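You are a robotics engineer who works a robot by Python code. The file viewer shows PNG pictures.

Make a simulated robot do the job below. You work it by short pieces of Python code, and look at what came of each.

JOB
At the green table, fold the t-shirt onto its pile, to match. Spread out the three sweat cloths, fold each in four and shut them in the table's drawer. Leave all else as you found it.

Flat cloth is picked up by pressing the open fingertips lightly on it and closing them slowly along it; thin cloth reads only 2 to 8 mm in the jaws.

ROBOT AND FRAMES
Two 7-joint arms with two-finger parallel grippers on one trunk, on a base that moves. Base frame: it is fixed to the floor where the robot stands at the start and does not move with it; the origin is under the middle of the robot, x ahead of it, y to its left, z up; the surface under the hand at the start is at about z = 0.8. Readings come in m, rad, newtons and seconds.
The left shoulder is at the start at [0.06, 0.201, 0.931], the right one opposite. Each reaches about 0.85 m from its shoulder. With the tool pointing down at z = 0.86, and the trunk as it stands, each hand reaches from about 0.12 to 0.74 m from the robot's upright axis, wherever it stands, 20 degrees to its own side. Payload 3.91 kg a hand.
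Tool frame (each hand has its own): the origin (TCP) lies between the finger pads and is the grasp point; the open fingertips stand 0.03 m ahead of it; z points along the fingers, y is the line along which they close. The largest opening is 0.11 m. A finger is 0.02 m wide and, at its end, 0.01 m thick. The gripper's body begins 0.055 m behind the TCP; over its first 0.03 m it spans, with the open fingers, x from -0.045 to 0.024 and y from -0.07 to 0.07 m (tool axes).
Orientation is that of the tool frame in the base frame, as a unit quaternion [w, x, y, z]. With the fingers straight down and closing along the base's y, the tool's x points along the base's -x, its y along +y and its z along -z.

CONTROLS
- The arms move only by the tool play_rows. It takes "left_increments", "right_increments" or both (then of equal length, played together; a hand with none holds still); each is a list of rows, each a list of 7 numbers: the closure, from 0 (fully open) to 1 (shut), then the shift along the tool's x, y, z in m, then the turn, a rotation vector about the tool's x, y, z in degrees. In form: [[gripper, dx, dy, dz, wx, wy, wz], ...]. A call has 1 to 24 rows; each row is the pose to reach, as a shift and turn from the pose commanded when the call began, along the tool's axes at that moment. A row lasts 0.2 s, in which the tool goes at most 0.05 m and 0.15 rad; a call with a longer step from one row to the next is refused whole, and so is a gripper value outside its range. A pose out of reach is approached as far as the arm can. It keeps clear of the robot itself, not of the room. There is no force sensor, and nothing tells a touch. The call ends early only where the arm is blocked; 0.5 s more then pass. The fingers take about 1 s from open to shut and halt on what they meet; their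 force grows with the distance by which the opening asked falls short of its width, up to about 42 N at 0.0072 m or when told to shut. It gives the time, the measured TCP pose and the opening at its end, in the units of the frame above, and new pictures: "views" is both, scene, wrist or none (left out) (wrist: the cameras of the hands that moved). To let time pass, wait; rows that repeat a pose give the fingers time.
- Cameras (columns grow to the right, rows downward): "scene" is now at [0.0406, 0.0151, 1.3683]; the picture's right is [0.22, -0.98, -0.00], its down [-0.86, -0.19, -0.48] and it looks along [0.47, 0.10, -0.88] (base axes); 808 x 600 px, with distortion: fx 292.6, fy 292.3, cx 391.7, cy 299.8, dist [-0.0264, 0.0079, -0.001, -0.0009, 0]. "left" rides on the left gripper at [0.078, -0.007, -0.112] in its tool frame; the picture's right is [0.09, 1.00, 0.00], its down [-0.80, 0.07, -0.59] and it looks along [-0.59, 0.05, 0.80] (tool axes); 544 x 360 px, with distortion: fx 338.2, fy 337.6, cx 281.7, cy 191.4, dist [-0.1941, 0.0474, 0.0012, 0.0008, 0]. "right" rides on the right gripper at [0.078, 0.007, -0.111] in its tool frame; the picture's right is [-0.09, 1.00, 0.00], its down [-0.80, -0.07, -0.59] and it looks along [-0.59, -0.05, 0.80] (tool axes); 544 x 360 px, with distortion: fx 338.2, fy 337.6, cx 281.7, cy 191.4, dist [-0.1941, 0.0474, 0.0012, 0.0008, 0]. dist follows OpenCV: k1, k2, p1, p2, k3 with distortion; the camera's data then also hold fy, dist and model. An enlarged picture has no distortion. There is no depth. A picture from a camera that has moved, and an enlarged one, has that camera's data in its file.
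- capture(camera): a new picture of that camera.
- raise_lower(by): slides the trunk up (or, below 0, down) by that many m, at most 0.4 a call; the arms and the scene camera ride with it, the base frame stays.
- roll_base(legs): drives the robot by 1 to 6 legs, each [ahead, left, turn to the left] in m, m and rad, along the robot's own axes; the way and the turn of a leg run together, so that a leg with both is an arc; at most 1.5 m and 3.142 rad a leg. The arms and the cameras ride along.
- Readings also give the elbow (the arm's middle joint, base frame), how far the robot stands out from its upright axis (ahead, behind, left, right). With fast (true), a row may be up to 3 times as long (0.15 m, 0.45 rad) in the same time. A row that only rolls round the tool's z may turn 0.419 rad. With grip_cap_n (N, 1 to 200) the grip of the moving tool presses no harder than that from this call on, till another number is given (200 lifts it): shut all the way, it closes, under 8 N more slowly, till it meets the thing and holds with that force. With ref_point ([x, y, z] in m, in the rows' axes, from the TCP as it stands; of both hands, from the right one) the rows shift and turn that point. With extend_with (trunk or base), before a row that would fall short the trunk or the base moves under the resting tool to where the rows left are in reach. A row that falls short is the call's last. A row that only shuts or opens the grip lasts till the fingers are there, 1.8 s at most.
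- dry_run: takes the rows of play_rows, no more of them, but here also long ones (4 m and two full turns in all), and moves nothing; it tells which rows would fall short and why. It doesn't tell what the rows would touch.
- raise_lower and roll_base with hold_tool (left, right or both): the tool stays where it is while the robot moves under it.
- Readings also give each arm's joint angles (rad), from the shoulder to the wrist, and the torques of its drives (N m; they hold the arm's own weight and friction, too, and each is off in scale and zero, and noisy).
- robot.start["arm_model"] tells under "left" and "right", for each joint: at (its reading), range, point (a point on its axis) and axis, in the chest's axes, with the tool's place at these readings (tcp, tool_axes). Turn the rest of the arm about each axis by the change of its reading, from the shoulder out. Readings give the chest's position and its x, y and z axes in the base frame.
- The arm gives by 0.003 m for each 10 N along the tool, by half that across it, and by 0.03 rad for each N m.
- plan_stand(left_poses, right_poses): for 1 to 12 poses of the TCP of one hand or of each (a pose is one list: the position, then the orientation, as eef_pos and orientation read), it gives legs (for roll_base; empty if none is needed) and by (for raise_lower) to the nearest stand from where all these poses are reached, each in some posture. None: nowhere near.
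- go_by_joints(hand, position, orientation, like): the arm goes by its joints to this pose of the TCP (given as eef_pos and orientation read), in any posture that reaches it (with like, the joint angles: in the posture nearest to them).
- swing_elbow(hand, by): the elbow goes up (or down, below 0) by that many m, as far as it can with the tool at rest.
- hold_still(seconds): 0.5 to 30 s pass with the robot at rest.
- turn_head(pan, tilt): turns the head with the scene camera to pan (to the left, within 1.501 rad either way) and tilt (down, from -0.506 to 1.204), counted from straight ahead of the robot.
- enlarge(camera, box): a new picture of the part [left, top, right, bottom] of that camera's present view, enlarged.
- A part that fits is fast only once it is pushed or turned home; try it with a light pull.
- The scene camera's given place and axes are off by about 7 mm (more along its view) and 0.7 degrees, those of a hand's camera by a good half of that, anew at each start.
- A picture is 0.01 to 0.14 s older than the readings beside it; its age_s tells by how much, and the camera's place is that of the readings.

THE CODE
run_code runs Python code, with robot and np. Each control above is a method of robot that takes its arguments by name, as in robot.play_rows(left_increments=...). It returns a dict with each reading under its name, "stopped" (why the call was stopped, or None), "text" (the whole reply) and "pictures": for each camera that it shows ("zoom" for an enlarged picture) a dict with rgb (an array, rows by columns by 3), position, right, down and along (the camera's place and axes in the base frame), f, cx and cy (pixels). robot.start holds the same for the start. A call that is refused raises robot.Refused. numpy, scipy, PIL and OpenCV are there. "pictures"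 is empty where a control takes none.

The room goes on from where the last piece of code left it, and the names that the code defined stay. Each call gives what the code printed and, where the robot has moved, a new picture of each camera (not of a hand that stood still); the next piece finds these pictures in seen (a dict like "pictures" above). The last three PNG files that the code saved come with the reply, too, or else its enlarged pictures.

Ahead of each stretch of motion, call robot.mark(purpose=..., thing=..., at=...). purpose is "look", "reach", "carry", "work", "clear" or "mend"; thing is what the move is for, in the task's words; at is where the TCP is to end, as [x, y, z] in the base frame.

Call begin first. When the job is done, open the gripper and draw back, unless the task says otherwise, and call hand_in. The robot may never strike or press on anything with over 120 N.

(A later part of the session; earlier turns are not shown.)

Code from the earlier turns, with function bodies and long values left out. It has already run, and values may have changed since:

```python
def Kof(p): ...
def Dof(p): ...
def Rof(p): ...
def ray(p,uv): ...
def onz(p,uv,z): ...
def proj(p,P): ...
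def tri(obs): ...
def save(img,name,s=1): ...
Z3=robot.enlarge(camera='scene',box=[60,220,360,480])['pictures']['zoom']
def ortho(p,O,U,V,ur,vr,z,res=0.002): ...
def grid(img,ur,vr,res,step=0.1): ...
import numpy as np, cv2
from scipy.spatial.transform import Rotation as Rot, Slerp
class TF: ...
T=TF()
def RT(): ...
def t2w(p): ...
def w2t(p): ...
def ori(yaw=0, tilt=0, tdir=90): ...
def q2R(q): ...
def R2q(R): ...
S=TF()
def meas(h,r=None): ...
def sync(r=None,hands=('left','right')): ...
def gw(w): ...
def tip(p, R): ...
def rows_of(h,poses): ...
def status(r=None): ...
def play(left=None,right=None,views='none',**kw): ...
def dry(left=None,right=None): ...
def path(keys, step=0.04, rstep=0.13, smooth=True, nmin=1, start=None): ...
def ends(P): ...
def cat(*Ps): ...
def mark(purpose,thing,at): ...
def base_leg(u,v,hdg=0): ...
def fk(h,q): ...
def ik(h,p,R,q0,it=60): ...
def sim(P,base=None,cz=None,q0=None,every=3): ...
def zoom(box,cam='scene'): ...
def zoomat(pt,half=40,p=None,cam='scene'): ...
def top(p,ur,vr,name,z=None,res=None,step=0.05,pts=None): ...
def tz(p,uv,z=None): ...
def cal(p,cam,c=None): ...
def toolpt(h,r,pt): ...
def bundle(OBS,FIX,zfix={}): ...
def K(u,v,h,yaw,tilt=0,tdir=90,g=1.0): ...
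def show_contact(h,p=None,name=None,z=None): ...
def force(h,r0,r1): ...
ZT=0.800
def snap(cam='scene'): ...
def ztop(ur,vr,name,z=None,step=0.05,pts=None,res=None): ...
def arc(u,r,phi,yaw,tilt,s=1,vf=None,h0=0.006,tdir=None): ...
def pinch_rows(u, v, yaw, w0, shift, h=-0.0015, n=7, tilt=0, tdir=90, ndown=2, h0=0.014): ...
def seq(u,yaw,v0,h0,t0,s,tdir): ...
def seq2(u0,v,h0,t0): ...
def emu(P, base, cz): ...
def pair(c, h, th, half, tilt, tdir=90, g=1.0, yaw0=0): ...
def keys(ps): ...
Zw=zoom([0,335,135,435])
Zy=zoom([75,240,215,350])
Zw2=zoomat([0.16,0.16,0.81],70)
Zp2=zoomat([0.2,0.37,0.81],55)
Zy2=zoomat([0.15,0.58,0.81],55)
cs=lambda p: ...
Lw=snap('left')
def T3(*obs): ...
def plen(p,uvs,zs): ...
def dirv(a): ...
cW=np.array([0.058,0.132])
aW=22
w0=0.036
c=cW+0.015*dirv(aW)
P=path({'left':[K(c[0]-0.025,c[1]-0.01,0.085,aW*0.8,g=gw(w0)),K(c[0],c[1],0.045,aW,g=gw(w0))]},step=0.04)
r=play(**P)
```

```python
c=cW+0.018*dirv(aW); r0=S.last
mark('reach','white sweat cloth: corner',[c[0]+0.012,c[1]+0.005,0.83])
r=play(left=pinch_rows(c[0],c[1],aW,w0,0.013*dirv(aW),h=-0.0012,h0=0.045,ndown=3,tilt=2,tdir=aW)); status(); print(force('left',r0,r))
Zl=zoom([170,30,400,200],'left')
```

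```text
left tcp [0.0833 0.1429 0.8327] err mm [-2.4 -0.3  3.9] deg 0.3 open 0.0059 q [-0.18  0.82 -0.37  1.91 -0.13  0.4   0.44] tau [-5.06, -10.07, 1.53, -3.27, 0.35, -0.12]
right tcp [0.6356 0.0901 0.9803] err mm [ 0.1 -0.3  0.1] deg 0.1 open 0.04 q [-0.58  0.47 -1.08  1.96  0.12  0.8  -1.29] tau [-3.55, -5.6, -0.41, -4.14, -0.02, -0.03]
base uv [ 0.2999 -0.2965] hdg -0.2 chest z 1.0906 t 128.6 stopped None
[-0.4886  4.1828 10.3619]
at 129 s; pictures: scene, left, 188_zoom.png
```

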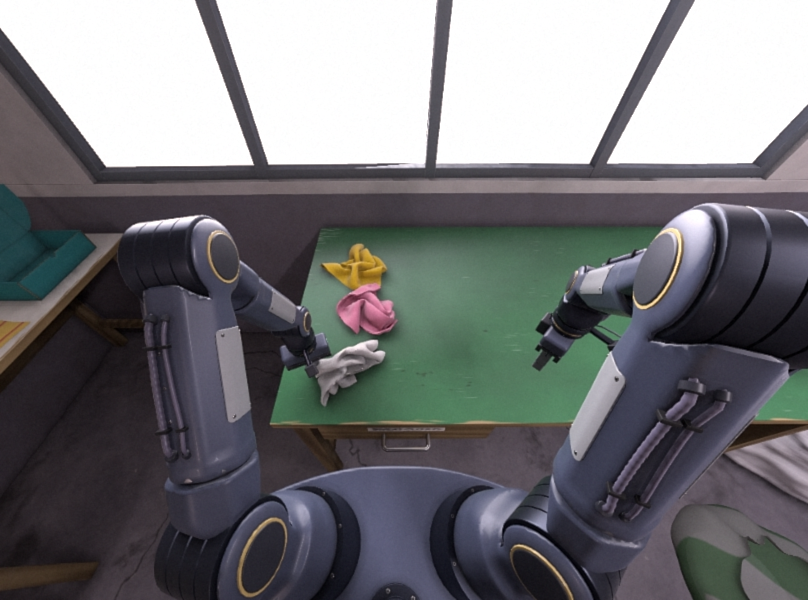

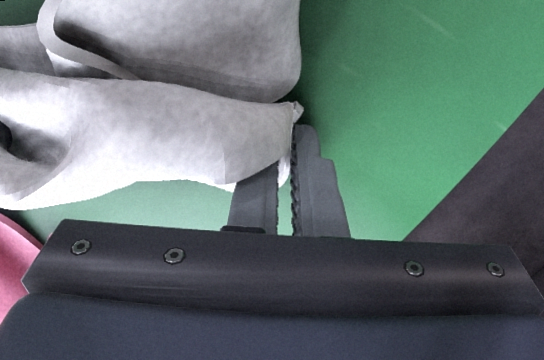

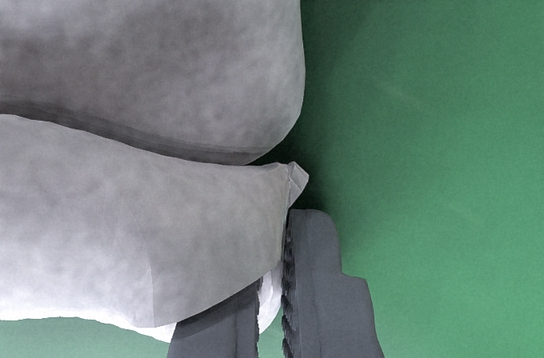

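```python
mark('work','white sweat cloth: lift by its corner',[0.26,0.15,1.26])
P=path({'left':[K(0.095,0.142,0.06,18),K(0.16,0.14,0.25,-25),K(0.26,0.15,0.43,-90,10,90)],
        'right':[K(0.63,0.10,0.15,50,8,180,gw(0.05)),K(0.57,0.13,0.16,70,35,180,gw(0.05)),K(0.48,0.15,0.165,90,65,180,gw(0.05))]},step=0.038,rstep=0.14)
print(len(P['left'])); d=dry(**P)
if 'every row is in reach' in d['text']:
    r=play(**P); status()
    Zc=zoom([280,170,500,400])
```

```text
16
every row is in reach
left tcp [0.2596 0.1441 1.2597] err mm [-0.4 -0.7  0.2] deg 0.2 open 0.0058 q [-0.63  0.39  0.08  1.24 -0.41  1.61 -0.89] tau [-3.7, -10.41, 1.7, -8.96, -0.07, 0.03]
right tcp [0.5062 0.1499 0.9782] err mm [-1.  -0.1  0.5] deg 0.1 open 0.05 q [ 0.22  0.69 -0.33  1.7   0.88  1.39 -2.55] tau [-4.71, -14.08, 1.78, -2.82, 0.58, 0.72]
base uv [ 0.2999 -0.2965] hdg -0.2 chest z 1.0906 t 133.1 stopped None
at 133 s; pictures: scene, right, left, 192_zoom.png
```

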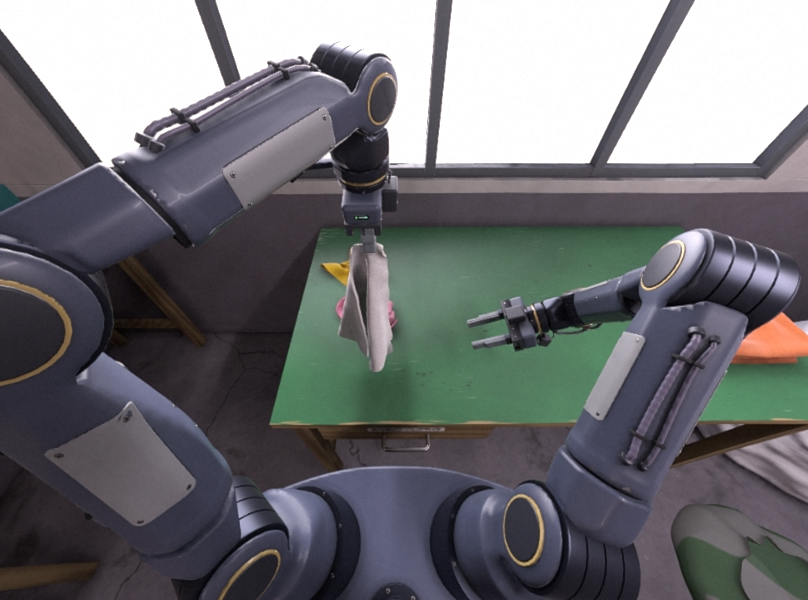

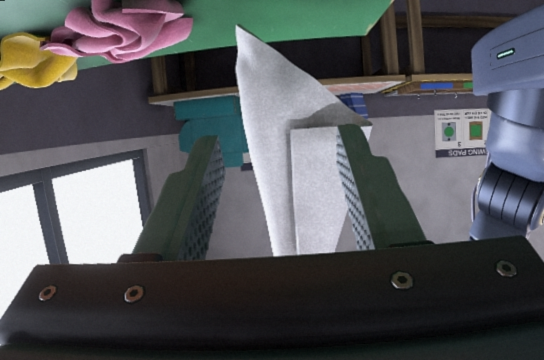

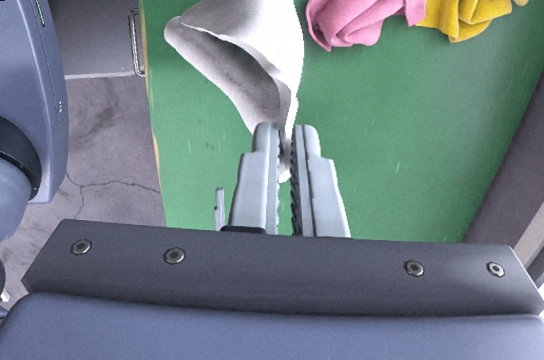

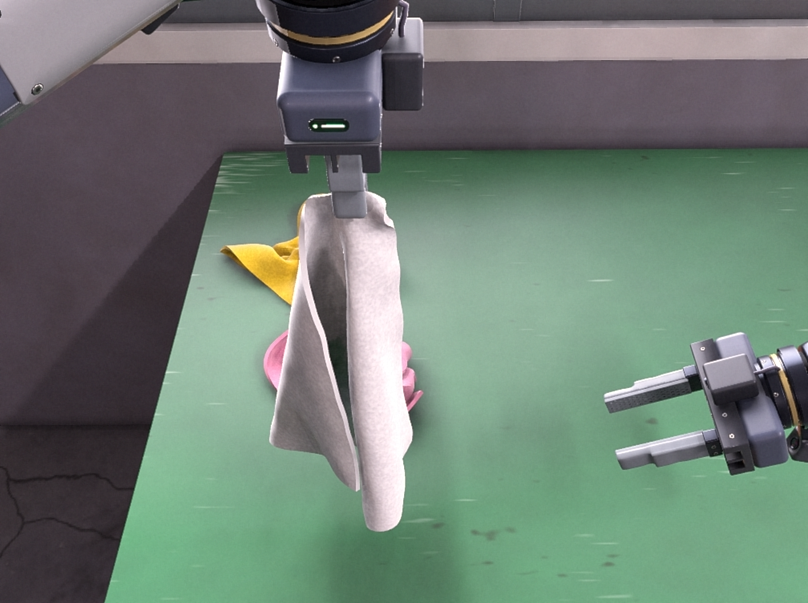

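```python
Zr=zoom([170,10,430,265],'right'); save(Zr['rgb'][::-1,::-1],'r.png',1.6)
Zl=zoom([140,0,360,190],'left'); save(Zl['rgb'],'l.png',1.6)
Zc=zoom([310,230,430,380]); save(Zc['rgb'],'c.png',1.3)
print(Zr['rgb'].shape,Zl['rgb'].shape,Zc['rgb'].shape)
```

```text
(358, 544, 3) (358, 544, 3) (603, 808, 3)
at 138 s; pictures: r.png, l.png, c.png
```

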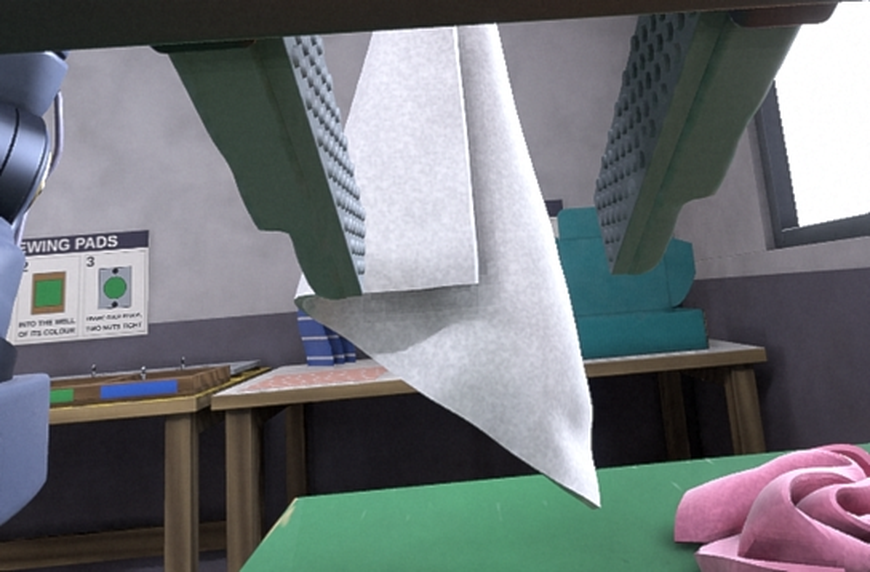

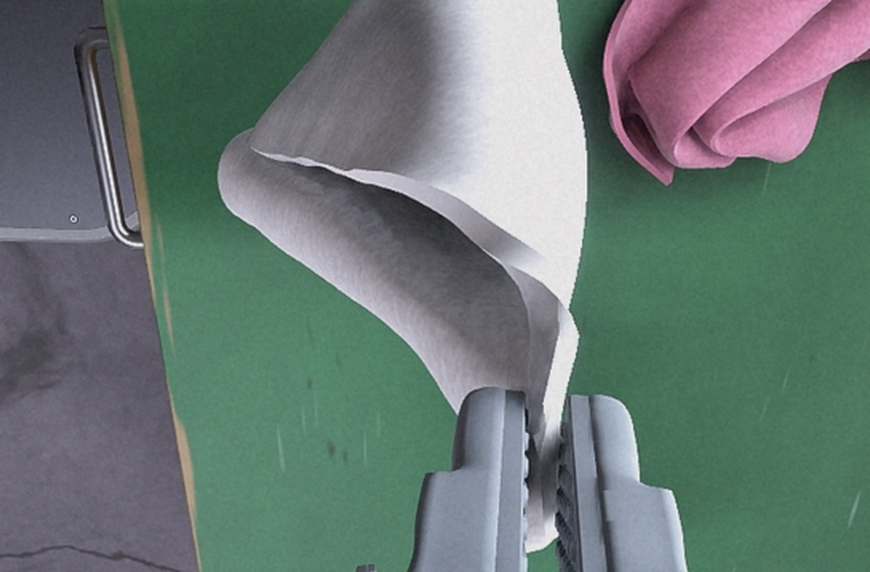

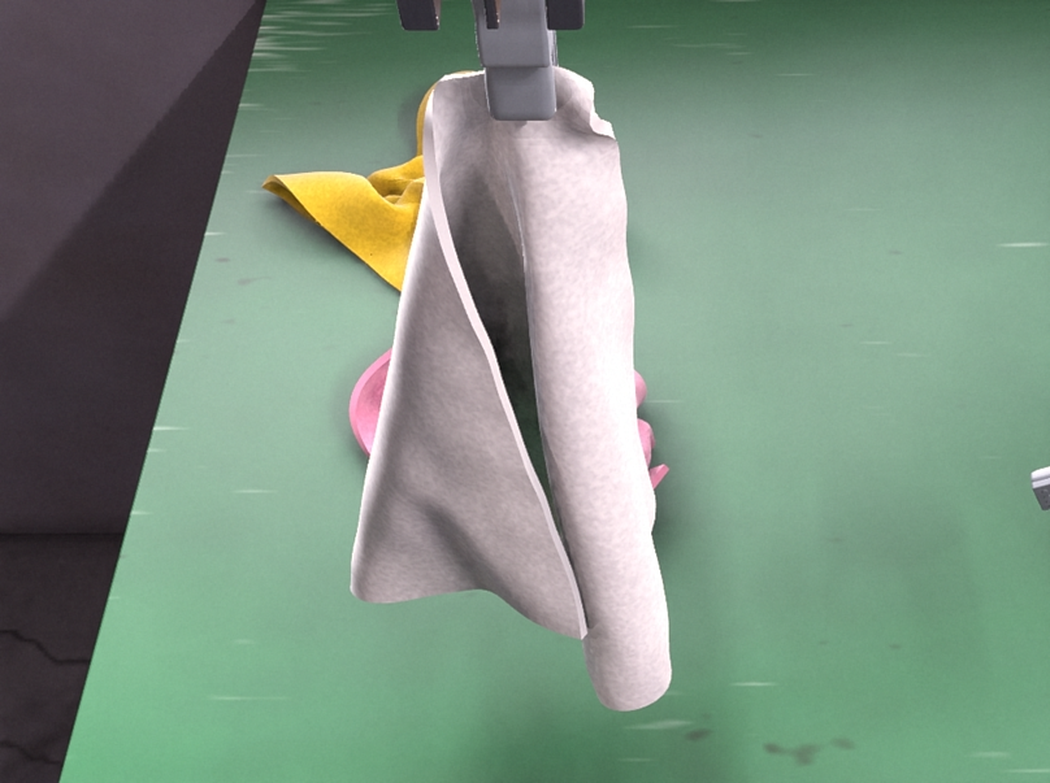

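```python
zr=cal(Zr,'right'); zc=cs(Zc); zl=cal(Zl,'left')
def unrot(x,y,s=1.6): return (543-x/s,357-y/s)
print('corner',*T3((zr,unrot(478,283)),(zc,(655/1.3,533/1.3))))
print('fold',*T3((zr,unrot(296,300)),(zc,(630/1.3,711/1.3))))
print('fold L',*T3((zr,unrot(296,300)),(zl,(218/1.6,180/1.6))))
print('left corner',*T3((zl,(252/1.6,150/1.6)),(zc,(585/1.3,637/1.3))))
for uv in [unrot(478,283),unrot(599,507),unrot(457,30)]:
    d=ray(zr,uv)[0]; o=zr['position']
    print([np.round(w2t(o+d*t),3).tolist() for t in (0.25,0.3,0.35)])
```

```text
corner [0.3017 0.1579 0.9612] [5.1 6.4]
fold [0.291  0.0706 0.9594] [3.4 4.6]
fold L [0.2851 0.0666 0.9584] [0.7 0.8]
left corner [0.2688 0.0854 0.9961] [7.8 7.6]
[[0.381, 0.152, 0.958], [0.331, 0.154, 0.959], [0.281, 0.156, 0.959]]
[[0.394, 0.184, 0.885], [0.347, 0.192, 0.871], [0.299, 0.201, 0.857]]
[[0.399, 0.151, 1.046], [0.352, 0.152, 1.064], [0.306, 0.154, 1.083]]
at 138 s; pictures: none, as the robot has not moved
```

```python
mark('reach','white sweat cloth: second corner',[0.28,0.112,0.985])
P=path({'left':[K(0.26,0.15,0.43,-170,10,90)],'right':[K(0.35,0.112,0.172,90,65,180,gw(0.04))]},step=0.035,rstep=0.14)
d=dry(**P)
if 'every row is in reach' in d['text']:
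    r=play(**P); status()
    import time; time.sleep(1.5)
    Zr=zoom([170,10,430,265],'right'); save(Zr['rgb'][::-1,::-1],'r.png',1.6)
    Zc=zoom([310,260,470,380]); save(Zc['rgb'],'c.png',1.3)
```

```text
every row is in reach
left tcp [0.2592 0.1443 1.26  ] err mm [-0.8 -0.5  0.5] deg 0.1 open 0.0056 q [-0.48  0.4   0.31  1.24 -0.49  1.63 -2.23] tau [-3.75, -10.72, 2.1, -8.77, -0.08, 0.0]
right tcp [0.3763 0.1114 0.985 ] err mm [-0.9 -0.6  0.3] deg 0.2 open 0.0401 q [-0.    0.63 -0.23  2.01  1.09  1.09 -2.6 ] tau [-3.71, -11.91, 2.17, -2.54, 0.57, 0.71]
base uv [ 0.2999 -0.2965] hdg -0.2 chest z 1.0904 t 141.7 stopped None
at 143 s; pictures: scene, right, left, r.png, c.png
```

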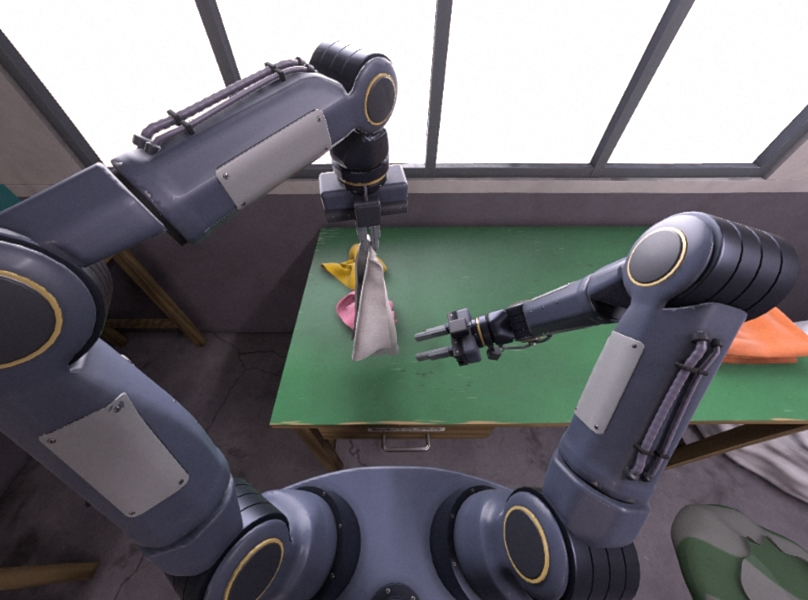

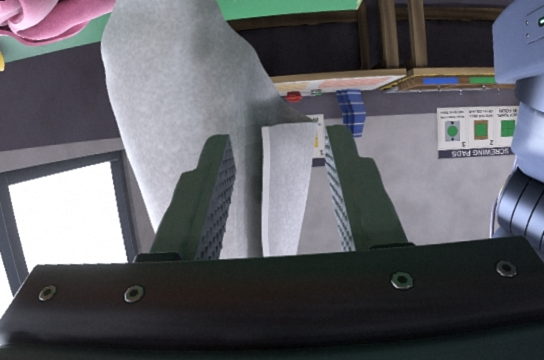

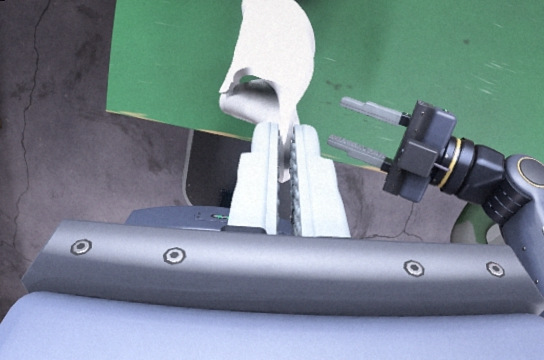

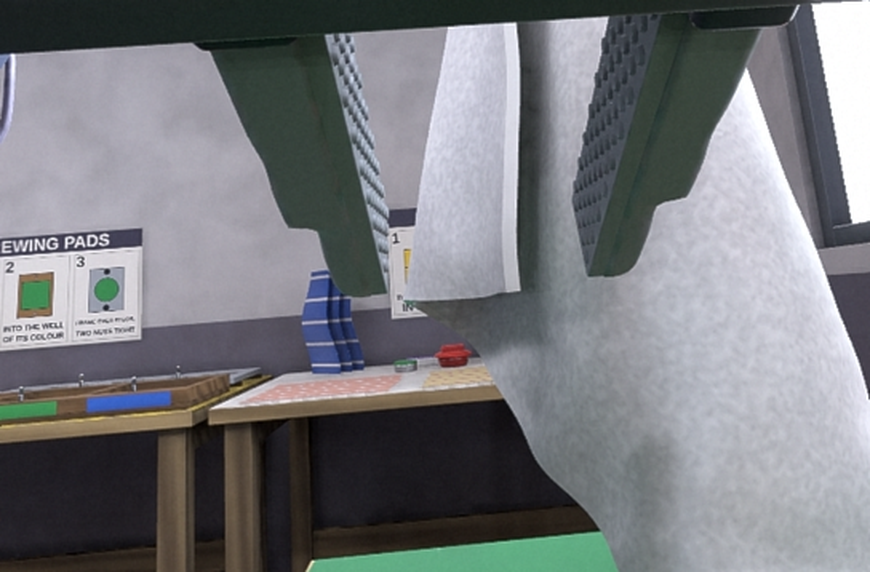

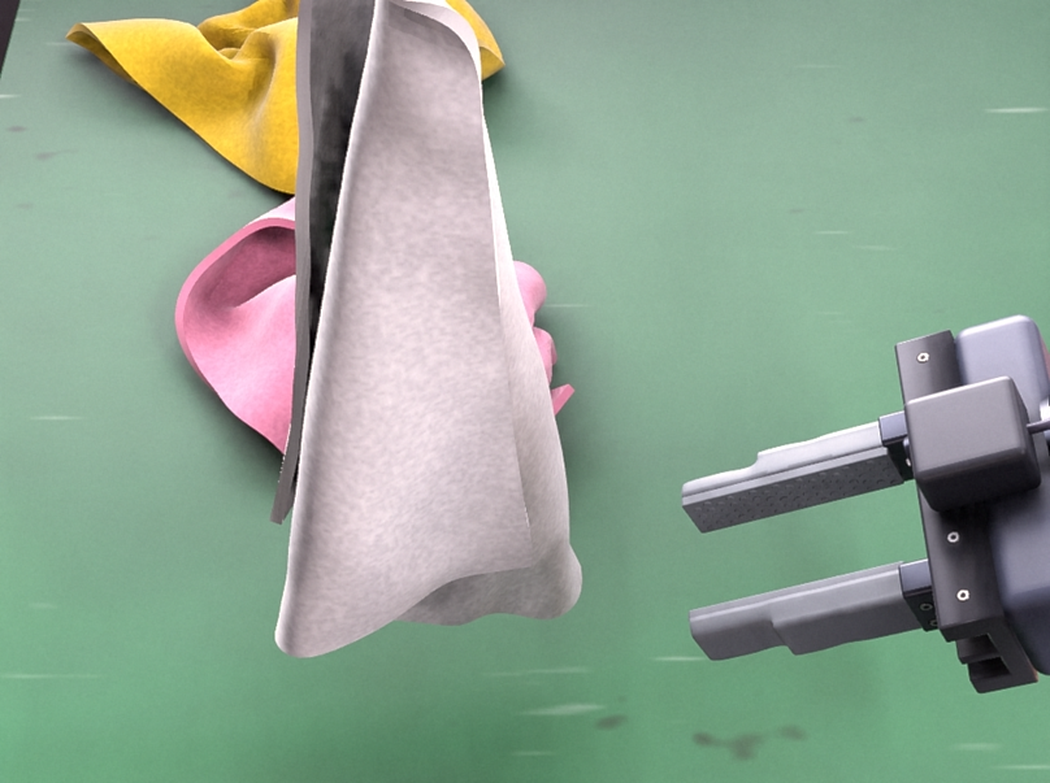

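```python
Zr=zoom([170,10,430,265],'right'); Zc=zoom([310,260,470,380])
zr=cal(Zr,'right'); zc=cs(Zc)
cor,e=T3((zr,unrot(513,293)),(zc,(531/1.3,567/1.3))); print('corner',cor,e)
print('fold',*T3((zr,unrot(406,303)),(zc,(298/1.3,657/1.3))))
def epi(p1,uv,p2,name,ts=np.linspace(0.1,0.5,41),s=1.3,flip=False):
    im=p2['rgb'].copy(); d=ray(p1,uv)[0]
    for t in ts:
        q=proj(p2,p1['position']+d*t); cv2.circle(im,(int(q[0]),int(q[1])),1,(255,0,0),-1)
    save(im[::-1,::-1] if flip else im,name,s)
epi(zr,unrot(513,293),zc,'c.png')
print(meas('right'))
save(Zr['rgb'][::-1,::-1],'r.png',1.6)
```

```text
corner [0.2922 0.1216 0.9605] [0. 0.]
fold [0.2127 0.0856 0.9603] [1.1 1.6]
(array([0.3763, 0.1114, 0.985 ]), Rotation.from_matrix(array([[ 0.4209, -0.001 , -0.9071],
                            [ 0.0016, -1.    ,  0.0019],
                            [-0.9071, -0.0023, -0.4209]])))
at 143 s; pictures: c.png, r.png
```

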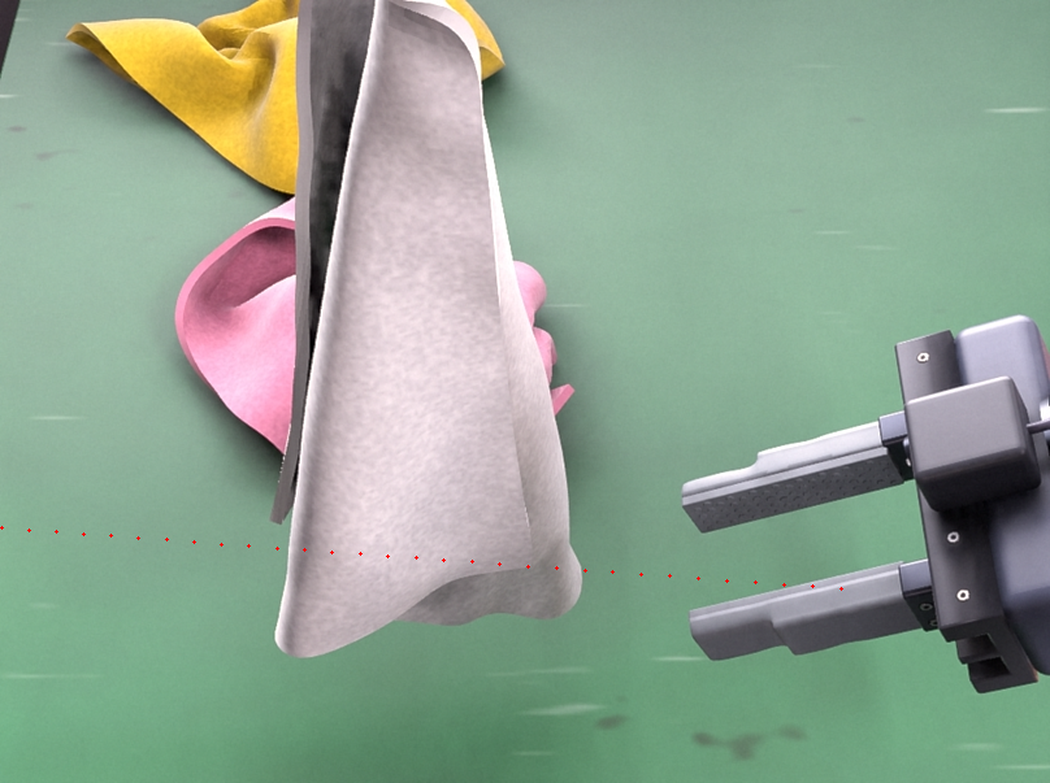

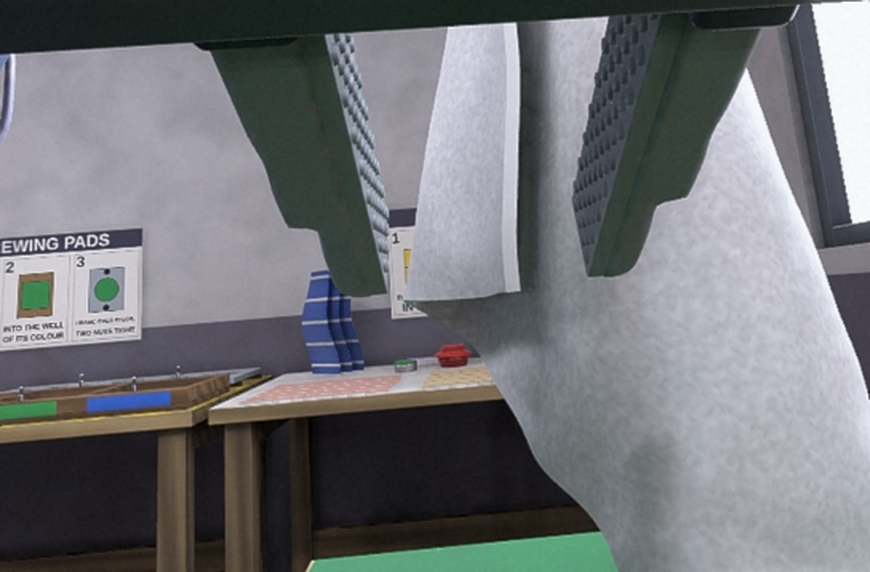

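```python
az=12; dd=dirv(az); nn=dirv(az+90)
def KA(s,lat,dz,w,cor=None,az=None,tilt=65):
    q=cor[:2]+s*dirv(az)+lat*dirv(az+90)
    return K(q[0],q[1],cor[2]-ZT+dz,90+az,tilt,180+az,gw(w) if w>0 else 1.0)
mark('reach','white sweat cloth: second corner',[0.294,0.122,0.985])
P=path({'right':[KA(0.025,-0.002,0.014,0.024,cor,az),KA(-0.026,-0.002,0.011,0.024,cor,az)]},step=0.016)
r=play(**P); status()
Zr=zoom([170,10,430,265],'right'); save(Zr['rgb'][::-1,::-1],'r.png',1.6)
Zc=zoom([310,280,470,400]); save(Zc['rgb'],'c.png',1.3)
```

```text
left tcp [0.2589 0.1443 1.26  ] err mm [-1.1 -0.5  0.5] deg 0.1 open 0.0056 q [-0.48  0.4   0.31  1.24 -0.49  1.63 -2.22] tau [-3.72, -10.71, 2.17, -8.73, -0.09, -0.06]
right tcp [0.2926 0.12   0.9848] err mm [-1.2  0.1  0.7] deg 0.2 open 0.0241 q [-0.14  0.77 -0.13  1.85  1.03  1.08 -2.47] tau [-4.72, -13.71, 2.65, -2.47, 0.63, 0.63]
base uv [ 0.2999 -0.2965] hdg -0.2 chest z 1.0904 t 144.3 stopped None
at 145 s; pictures: scene, right, r.png, c.png
```

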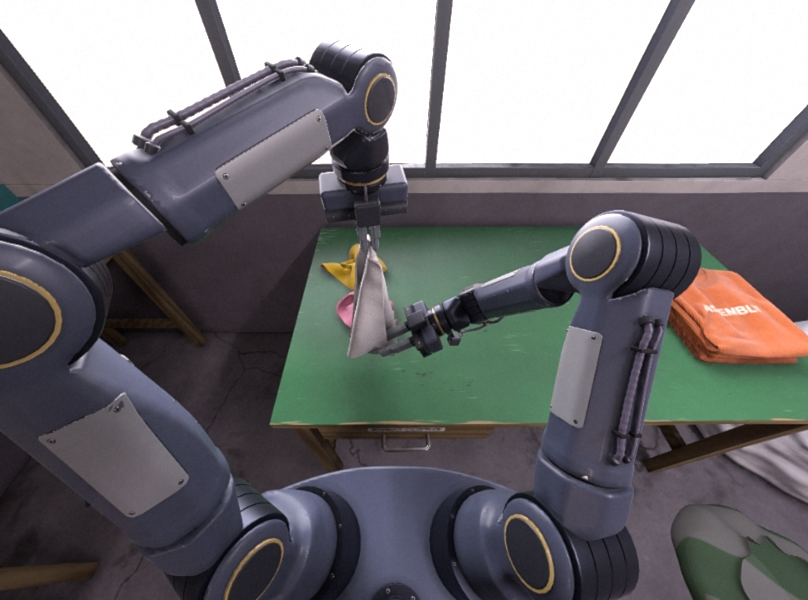

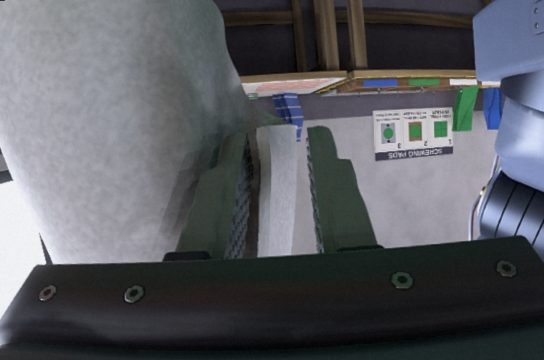

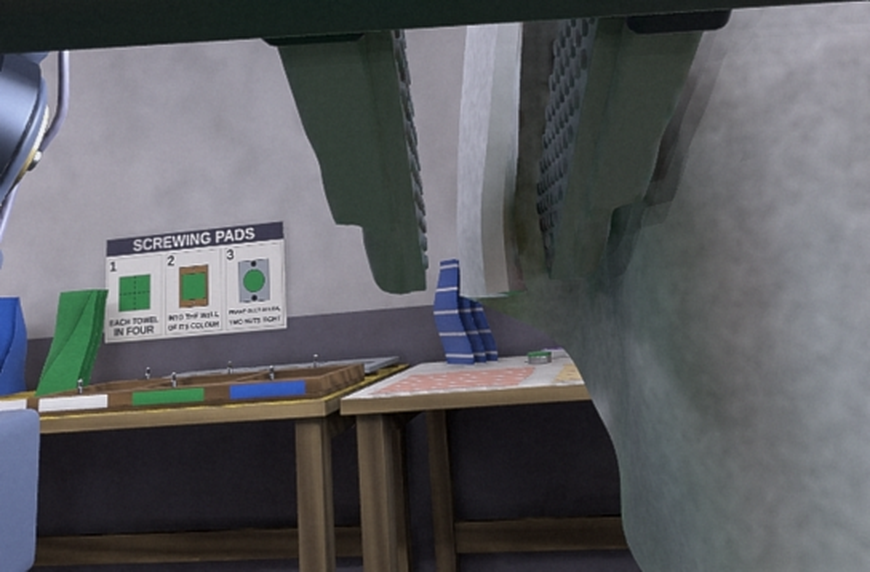

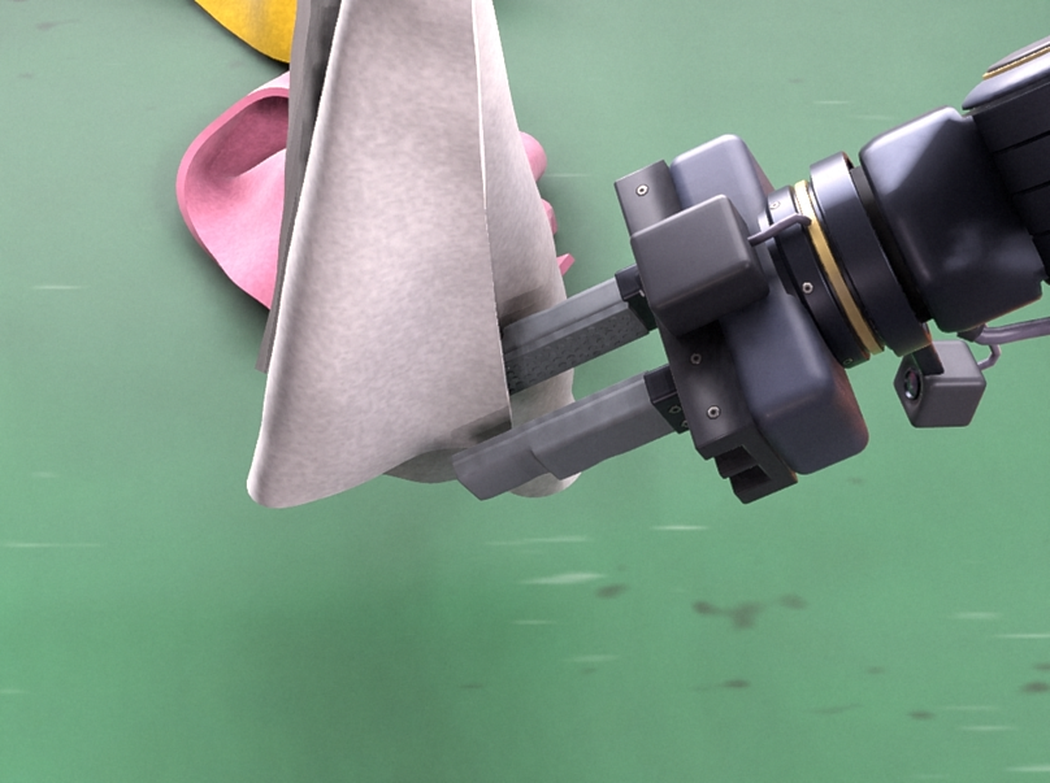

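```python
def KK(u,v,h,yaw,inward=0,fwd=0,g=1.0):
    # inward: lean toward +u (or -u if negative); fwd: lean toward +v
    R=Rot.from_euler('x',fwd,degrees=True)*ori(yaw,inward,0); return (tip([u,v,ZT+h],R),R,g)
print(KK(0,0,0,0,0,30)[1].apply([0,0,1]))
r=play(right=[KA(-0.029,-0.001,0.011,0.012,cor,az),KA(-0.030,0,0.011,0,cor,az),KA(-0.030,0,0.011,0,cor,az)]); print(r['right_opening'])
def ftip(h,cmd=True):
    p,R=S.cmd[h] if cmd else meas(h); return p+R.apply([0,0,0.03])
print(ftip('left'),ftip('right'),np.linalg.norm(ftip('left')-ftip('right')))
if r['right_opening']>0.0012:
    mark('work','white sweat cloth: spread it between the hands',[0.60,0.14,1.14])
    P=path({'left':[KK(0.27,0.155,0.39,-140,8,12),KK(0.30,0.16,0.345,-110,17,16),KK(0.347,0.16,0.315,-90,22,20)],
            'right':[KK(0.38,0.135,0.19,96,-48,6),KK(0.51,0.15,0.245,92,-28,14),KK(0.599,0.16,0.315,90,-8,20)]},step=0.032,rstep=0.13)
    print(len(P['left']),np.round([np.linalg.norm(a[0]+a[1].apply([0,0,.03])-b[0]-b[1].apply([0,0,.03])) for a,b in zip(P['left'],P['right'])],3))
    d=dry(**P)
    if 'every row is in reach' in d['text']:
        r=play(**P); status(); Zc=zoom([340,200,620,410])
```

```text
[ 0.     0.5   -0.866]
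0.0028
[0.26 0.15 1.23] [0.2629 0.1154 0.9715] 0.26087609434115616
12 [0.252 0.243 0.235 0.23  0.227 0.226 0.227 0.23  0.235 0.241 0.246 0.252]
every row is in reach
left tcp [0.3355 0.1504 1.141 ] err mm [-0.2 -0.  -0.1] deg 0.5 open 0.0058 q [-0.56  0.37  0.09  1.72 -0.25  0.78 -0.91] tau [-3.09, -10.99, 2.08, -8.69, 0.14, -0.33]
right tcp [0.6025 0.1504 1.1431] err mm [-0.7  0.6  0.2] deg 0.3 open 0.0028 q [-0.43  0.04 -0.56  1.74 -0.14  1.   -1.74] tau [-2.35, -4.1, 2.14, -5.99, 0.16, -0.64]
base uv [ 0.2999 -0.2965] hdg -0.2 chest z 1.0902 t 149.7 stopped None
at 150 s; pictures: scene, right, left, 211_zoom.png
```

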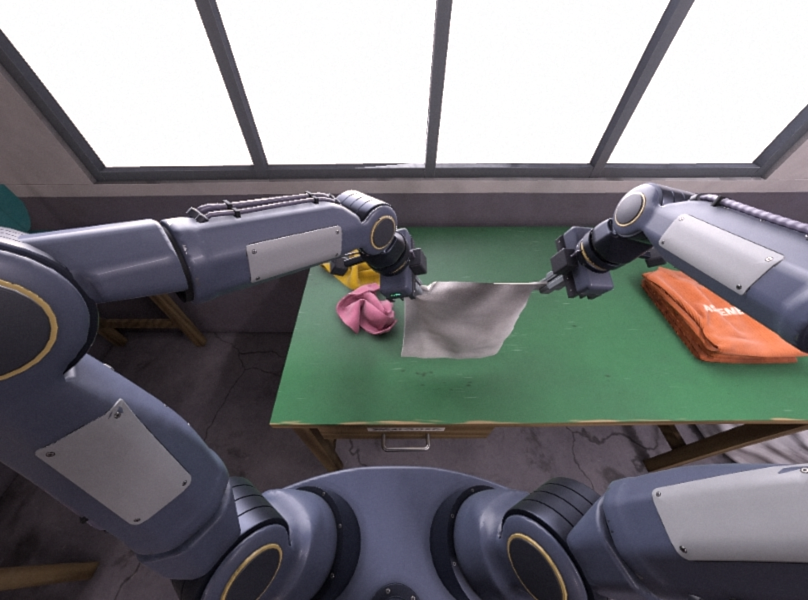

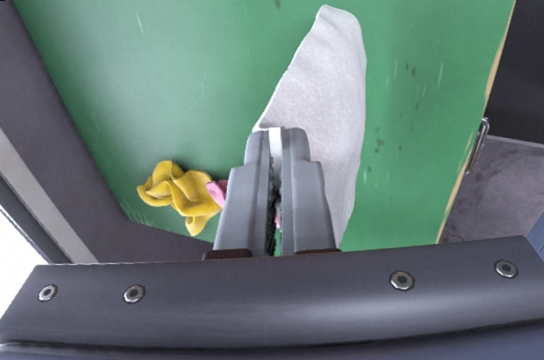

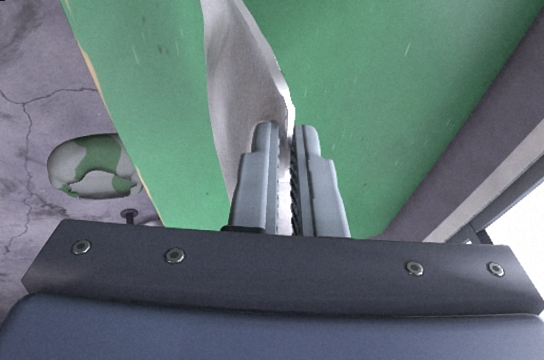

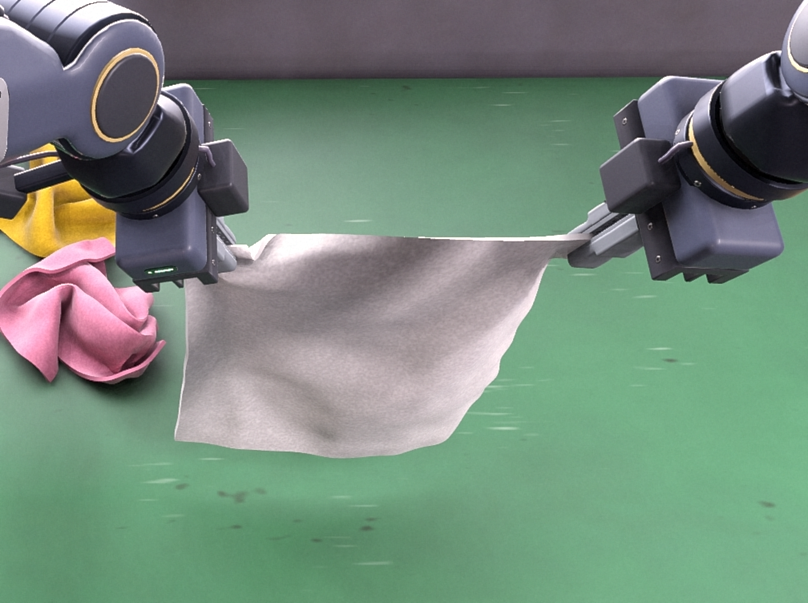

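```python
mark('carry','white sweat cloth',[1.07,0.05,0.845])
r=robot.roll_base(legs=[base_leg(0.77,-0.33,0)]); sync(r); status()
def lay_keys(uL,uR,vn,inL,inR,L=0.275,yL=-90,yR=90,hs=0.315):
    prof=[(vn+L+0.02,hs,38),(vn+L+0.025,L+0.022,40),(vn+L-0.015,L-0.012,39),(vn+L*0.5,L*0.5+0.008,34),(vn+0.03,0.04,30),(vn,0.016,30)]
    return {'left':[KK(uL,v,h,yL,inL,t) for v,h,t in prof],'right':[KK(uR,v,h,yR,inR,t) for v,h,t in prof]}
P=path(lay_keys(0.819,1.071,0.06,22,-8),step=0.032); print(len(P['left'])); sim(P,every=6)
d=dry(**P)
if 'every row is in reach' in d['text']:
    mark('work','white sweat cloth: lay it out flat',[1.075,0.045,0.842])
    r=play(**P); status(); Zc=ztop((0.7,1.2),(-0.03,0.42),'t.png')
```

```text
left tcp [0.8049 0.1182 1.141 ] err mm [0. 0. 0.] deg 0.0 open 0.0058 q [-0.56  0.37  0.09  1.72 -0.26  0.78 -0.9 ] tau [-3.48, -10.58, 1.77, -8.85, 0.04, -0.32]
right tcp [1.072  0.12   1.1428] err mm [0. 0. 0.] deg 0.0 open 0.0028 q [-0.43  0.03 -0.56  1.75 -0.15  0.99 -1.74] tau [-2.16, -4.47, 2.43, -6.29, 0.14, -0.51]
base uv [ 0.7713 -0.3216] hdg 0.2 chest z 1.0902 t 153.5 stopped None
21
left 0 [0.805 0.149 1.141] [-0.53  0.43  0.08  1.65 -0.26  0.77 -0.95] elbow [ 0.53 -0.14  1.4 ] 
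left 6 [0.808 0.334 1.137] [-0.39  0.79  0.07  1.14 -0.31  0.65 -1.19] elbow [ 0.57 -0.04  1.35] 
left 12 [0.808 0.224 1.01 ] [-0.56  0.72 -0.16  1.75 -0.39  0.13 -0.96] elbow [ 0.59 -0.08  1.37] 
left 18 [0.808 0.093 0.88 ] [-0.83  0.96 -0.39  2.15 -0.24 -0.39 -0.86] elbow [ 0.69 -0.08  1.34] 
left 20 [0.808 0.046 0.84 ] [-0.9   1.1  -0.39  2.25 -0.13 -0.59 -0.85] elbow [ 0.74 -0.08  1.32] 
right 0 [1.072 0.15  1.143] [-0.4   0.13 -0.58  1.68 -0.07  0.96 -1.79] elbow [ 1.07 -0.22  1.41] 
right 6 [1.075 0.333 1.139] [-0.17  0.56 -0.46  1.21  0.27  0.77 -2.02] elbow [ 1.04 -0.09  1.37] 
right 12 [1.075 0.223 1.012] [ 0.01  0.41 -0.3   1.82  0.41  0.31 -2.33] elbow [ 1.08 -0.13  1.38] 
right 18 [1.075 0.092 0.881] [ 0.82  0.52  0.38  2.23  0.47 -0.15 -2.72] elbow [ 1.19 -0.15  1.32] 
right 20 [1.075 0.045 0.842] [ 1.07  0.66  0.5   2.34  0.29 -0.32 -2.73] elbow [ 1.23 -0.16  1.28] 
every row is in reach
left tcp [0.8072 0.0461 0.8403] err mm [-0.5  0.   0.2] deg 0.2 open 0.0056 q [-0.89  1.1  -0.38  2.25 -0.12 -0.59 -0.88] tau [-3.06, -13.92, -0.54, -3.46, 0.09, -0.34]
right tcp [1.0745 0.0453 0.8414] err mm [-0.7  0.1 -0.3] deg 0.3 open 0.0028 q [ 1.01  0.64  0.44  2.34  0.16 -0.31 -2.58] tau [-2.17, -11.8, 2.38, -0.19, -0.06, -0.23]
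base uv [ 0.7712 -0.3215] hdg 0.2 chest z 1.0901 t 158.5 stopped None
at 159 s; pictures: scene, right, left, t.png
```

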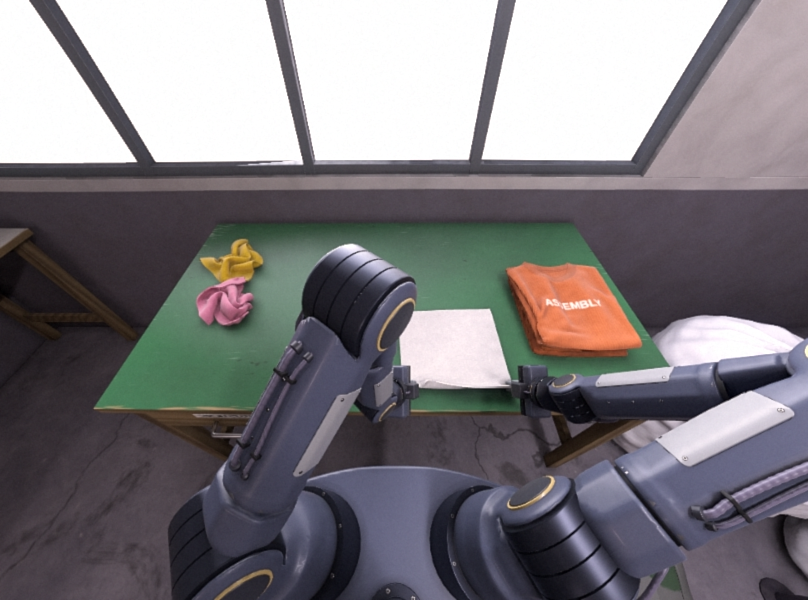

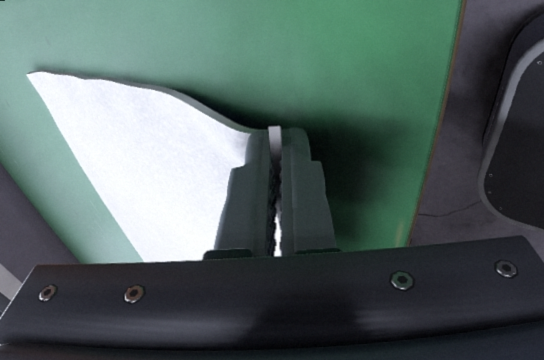

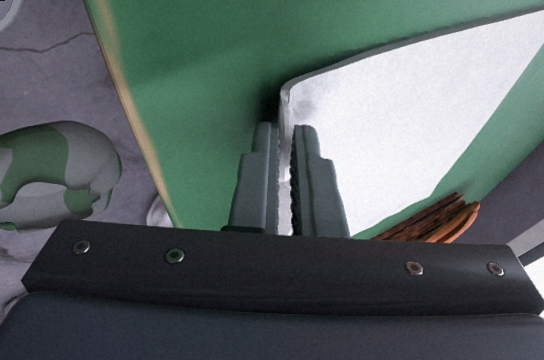

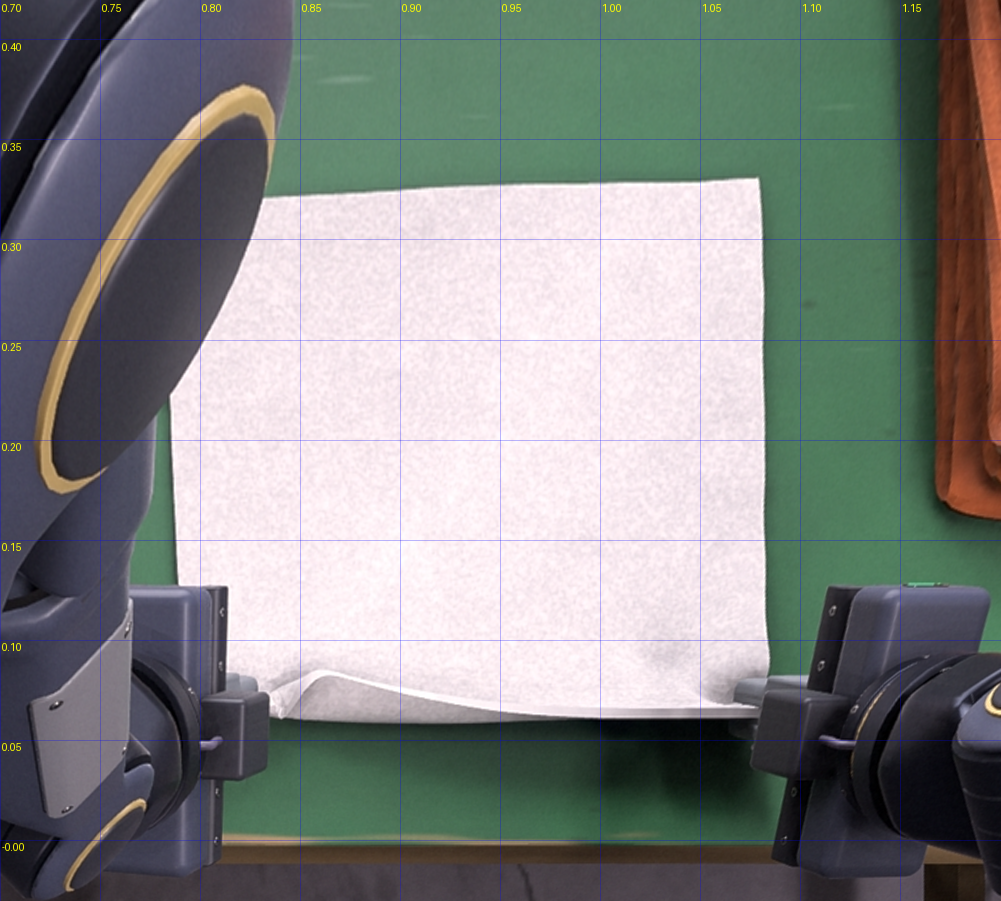

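```python
def rel_seq(u,v0,h0,yaw,inw,fwd,s=-1,w=0.018):
    return [KK(u,v0+s*dv,h0+dh,yaw,inw*ft,fwd*ft,gw(ww)) for dv,dh,ft,ww in
      [(0.001,0,1,0.008),(0.003,0.001,1,w*0.8),(0.008,0.001,0.92,w),(0.018,-0.001,0.78,w),(0.030,-0.004,0.62,w),(0.044,-0.005,0.46,w),(0.052,0.004,0.33,w),(0.052,0.03,0.22,w)]]
A={'left':rel_seq(0.819,0.06,0.016,-90,22,30),'right':rel_seq(1.071,0.06,0.016,90,-8,30)}
b=w2t([*S.last['robot x, y, heading'][:2],0])
B=path({'left':[KK(0.76,0.06,0.10,-84,0,3,gw(0.03)),KK(b[0]-0.125,b[1]+0.55,0.11,-73,0,0,gw(0.036))],
        'right':[KK(1.06,0.04,0.11,90,-20,3,gw(0.03)),KK(b[0]+0.27,b[1]+0.43,0.16,90,-45,0,gw(0.04))]},step=0.045,rstep=0.14,start=ends(A))
P=cat(A,B); d=dry(**P)
if 'every row is in reach' in d['text']:
    mark('clear','white sweat cloth',[0.65,0.23,0.94])
    r=play(**P); status(); Zc=ztop((0.7,1.2),(-0.03,0.42),'t.png')
```

```text
every row is in reach
left tcp [0.646  0.2286 0.94  ] err mm [-0.2  0.1 -0. ] deg 0.2 open 0.0356 q [-0.44  0.91 -0.42  1.38 -0.02  0.96 -1.11] tau [-6.16, -16.91, -0.35, -7.46, -0.03, 0.09]
right tcp [1.062  0.1079 0.9815] err mm [-0.5 -0.5  0.3] deg 0.3 open 0.0397 q [ 0.1   0.58 -0.58  1.66  0.68  1.34 -2.49] tau [-4.52, -11.82, 0.25, -3.84, 0.51, 0.37]
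base uv [ 0.7712 -0.3215] hdg 0.2 chest z 1.0903 t 162.1 stopped None
at 162 s; pictures: scene, right, left, t.png
```

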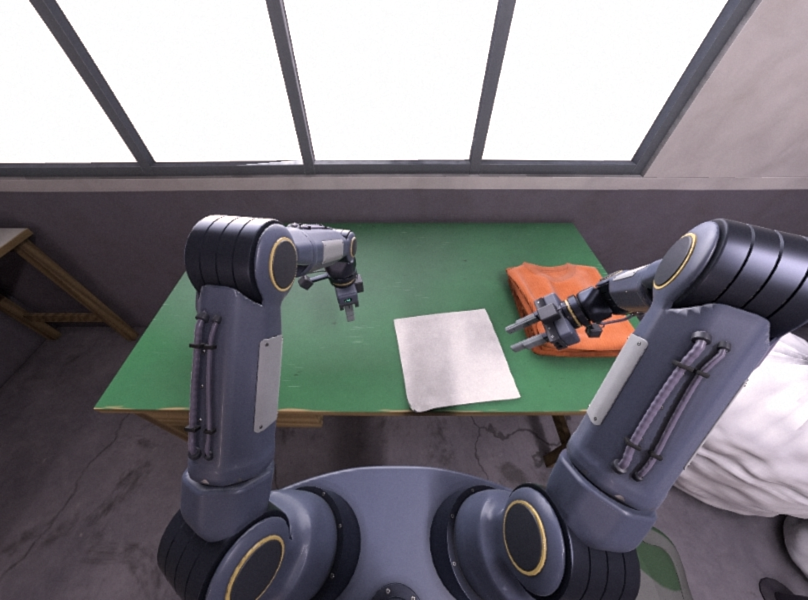

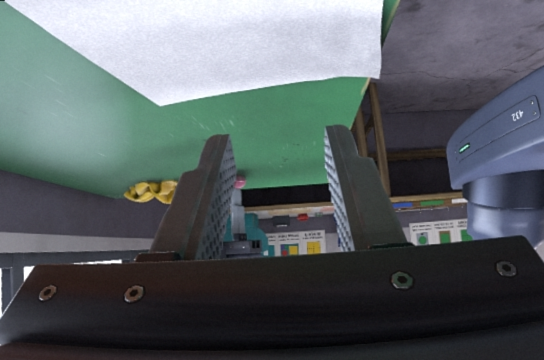

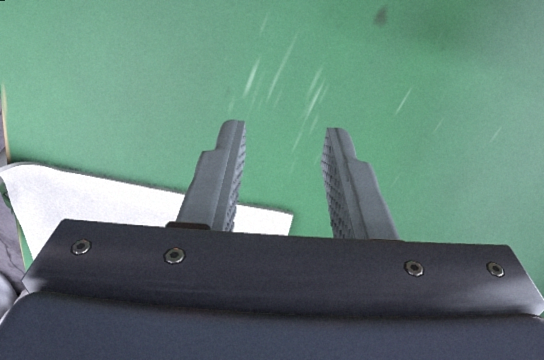

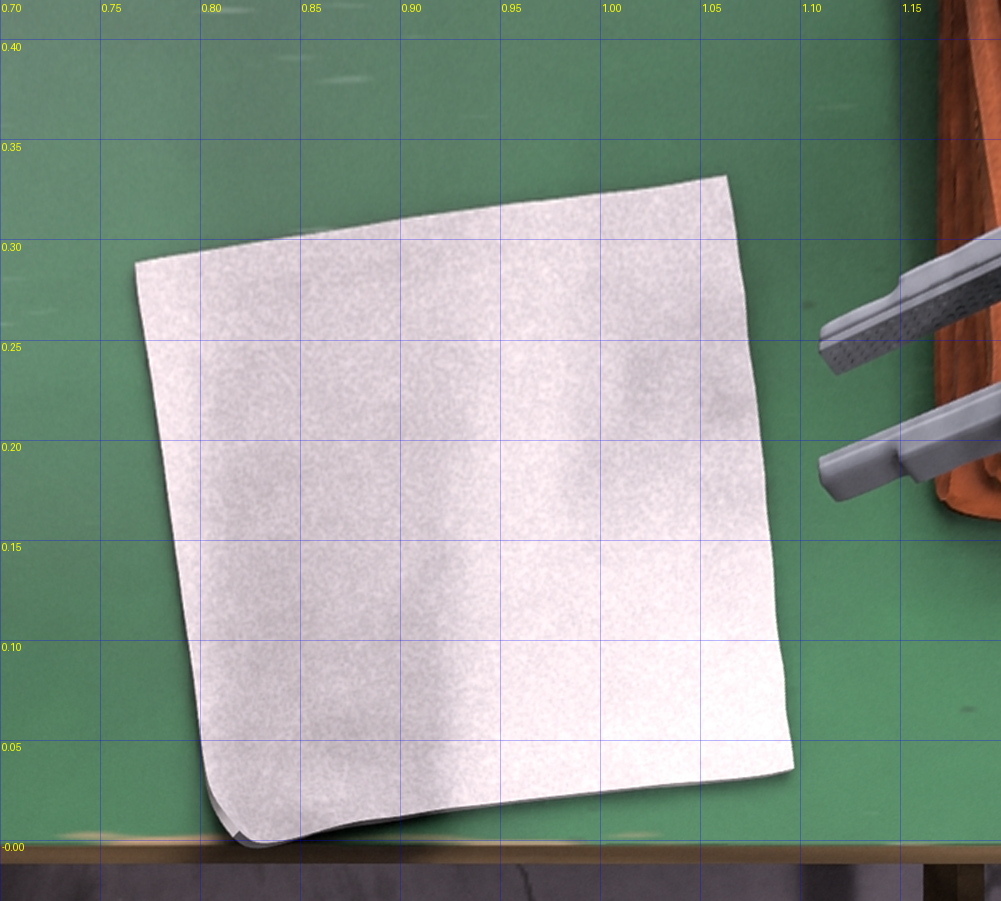

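```python
cA=np.array([0.1873,0.2653]); aA=107; c=cA+0.016*dirv(aA)
mark('reach','pink sweat cloth: corner',[c[0],c[1],0.87])
r=robot.roll_base(legs=[base_leg(0.30,-0.297,0)]); sync(r); status()
pl=snap('left'); Zl=zoom([150,10,400,190],'left')
```

```text
left tcp [0.1781 0.2557 0.9402] err mm [0. 0. 0.] deg 0.0 open 0.0356 q [-0.44  0.91 -0.42  1.38 -0.02  0.96 -1.11] tau [-5.96, -16.67, -0.58, -7.45, 0.0, 0.18]
right tcp [0.5929 0.1312 0.9812] err mm [0. 0. 0.] deg 0.0 open 0.0397 q [ 0.1   0.58 -0.58  1.66  0.68  1.34 -2.49] tau [-3.62, -11.93, 0.61, -4.0, 0.48, 0.6]
base uv [ 0.2945 -0.3047] hdg -0.3 chest z 1.0902 t 165.1 stopped None
at 165 s; pictures: scene, right, left, 226_zoom.png
```

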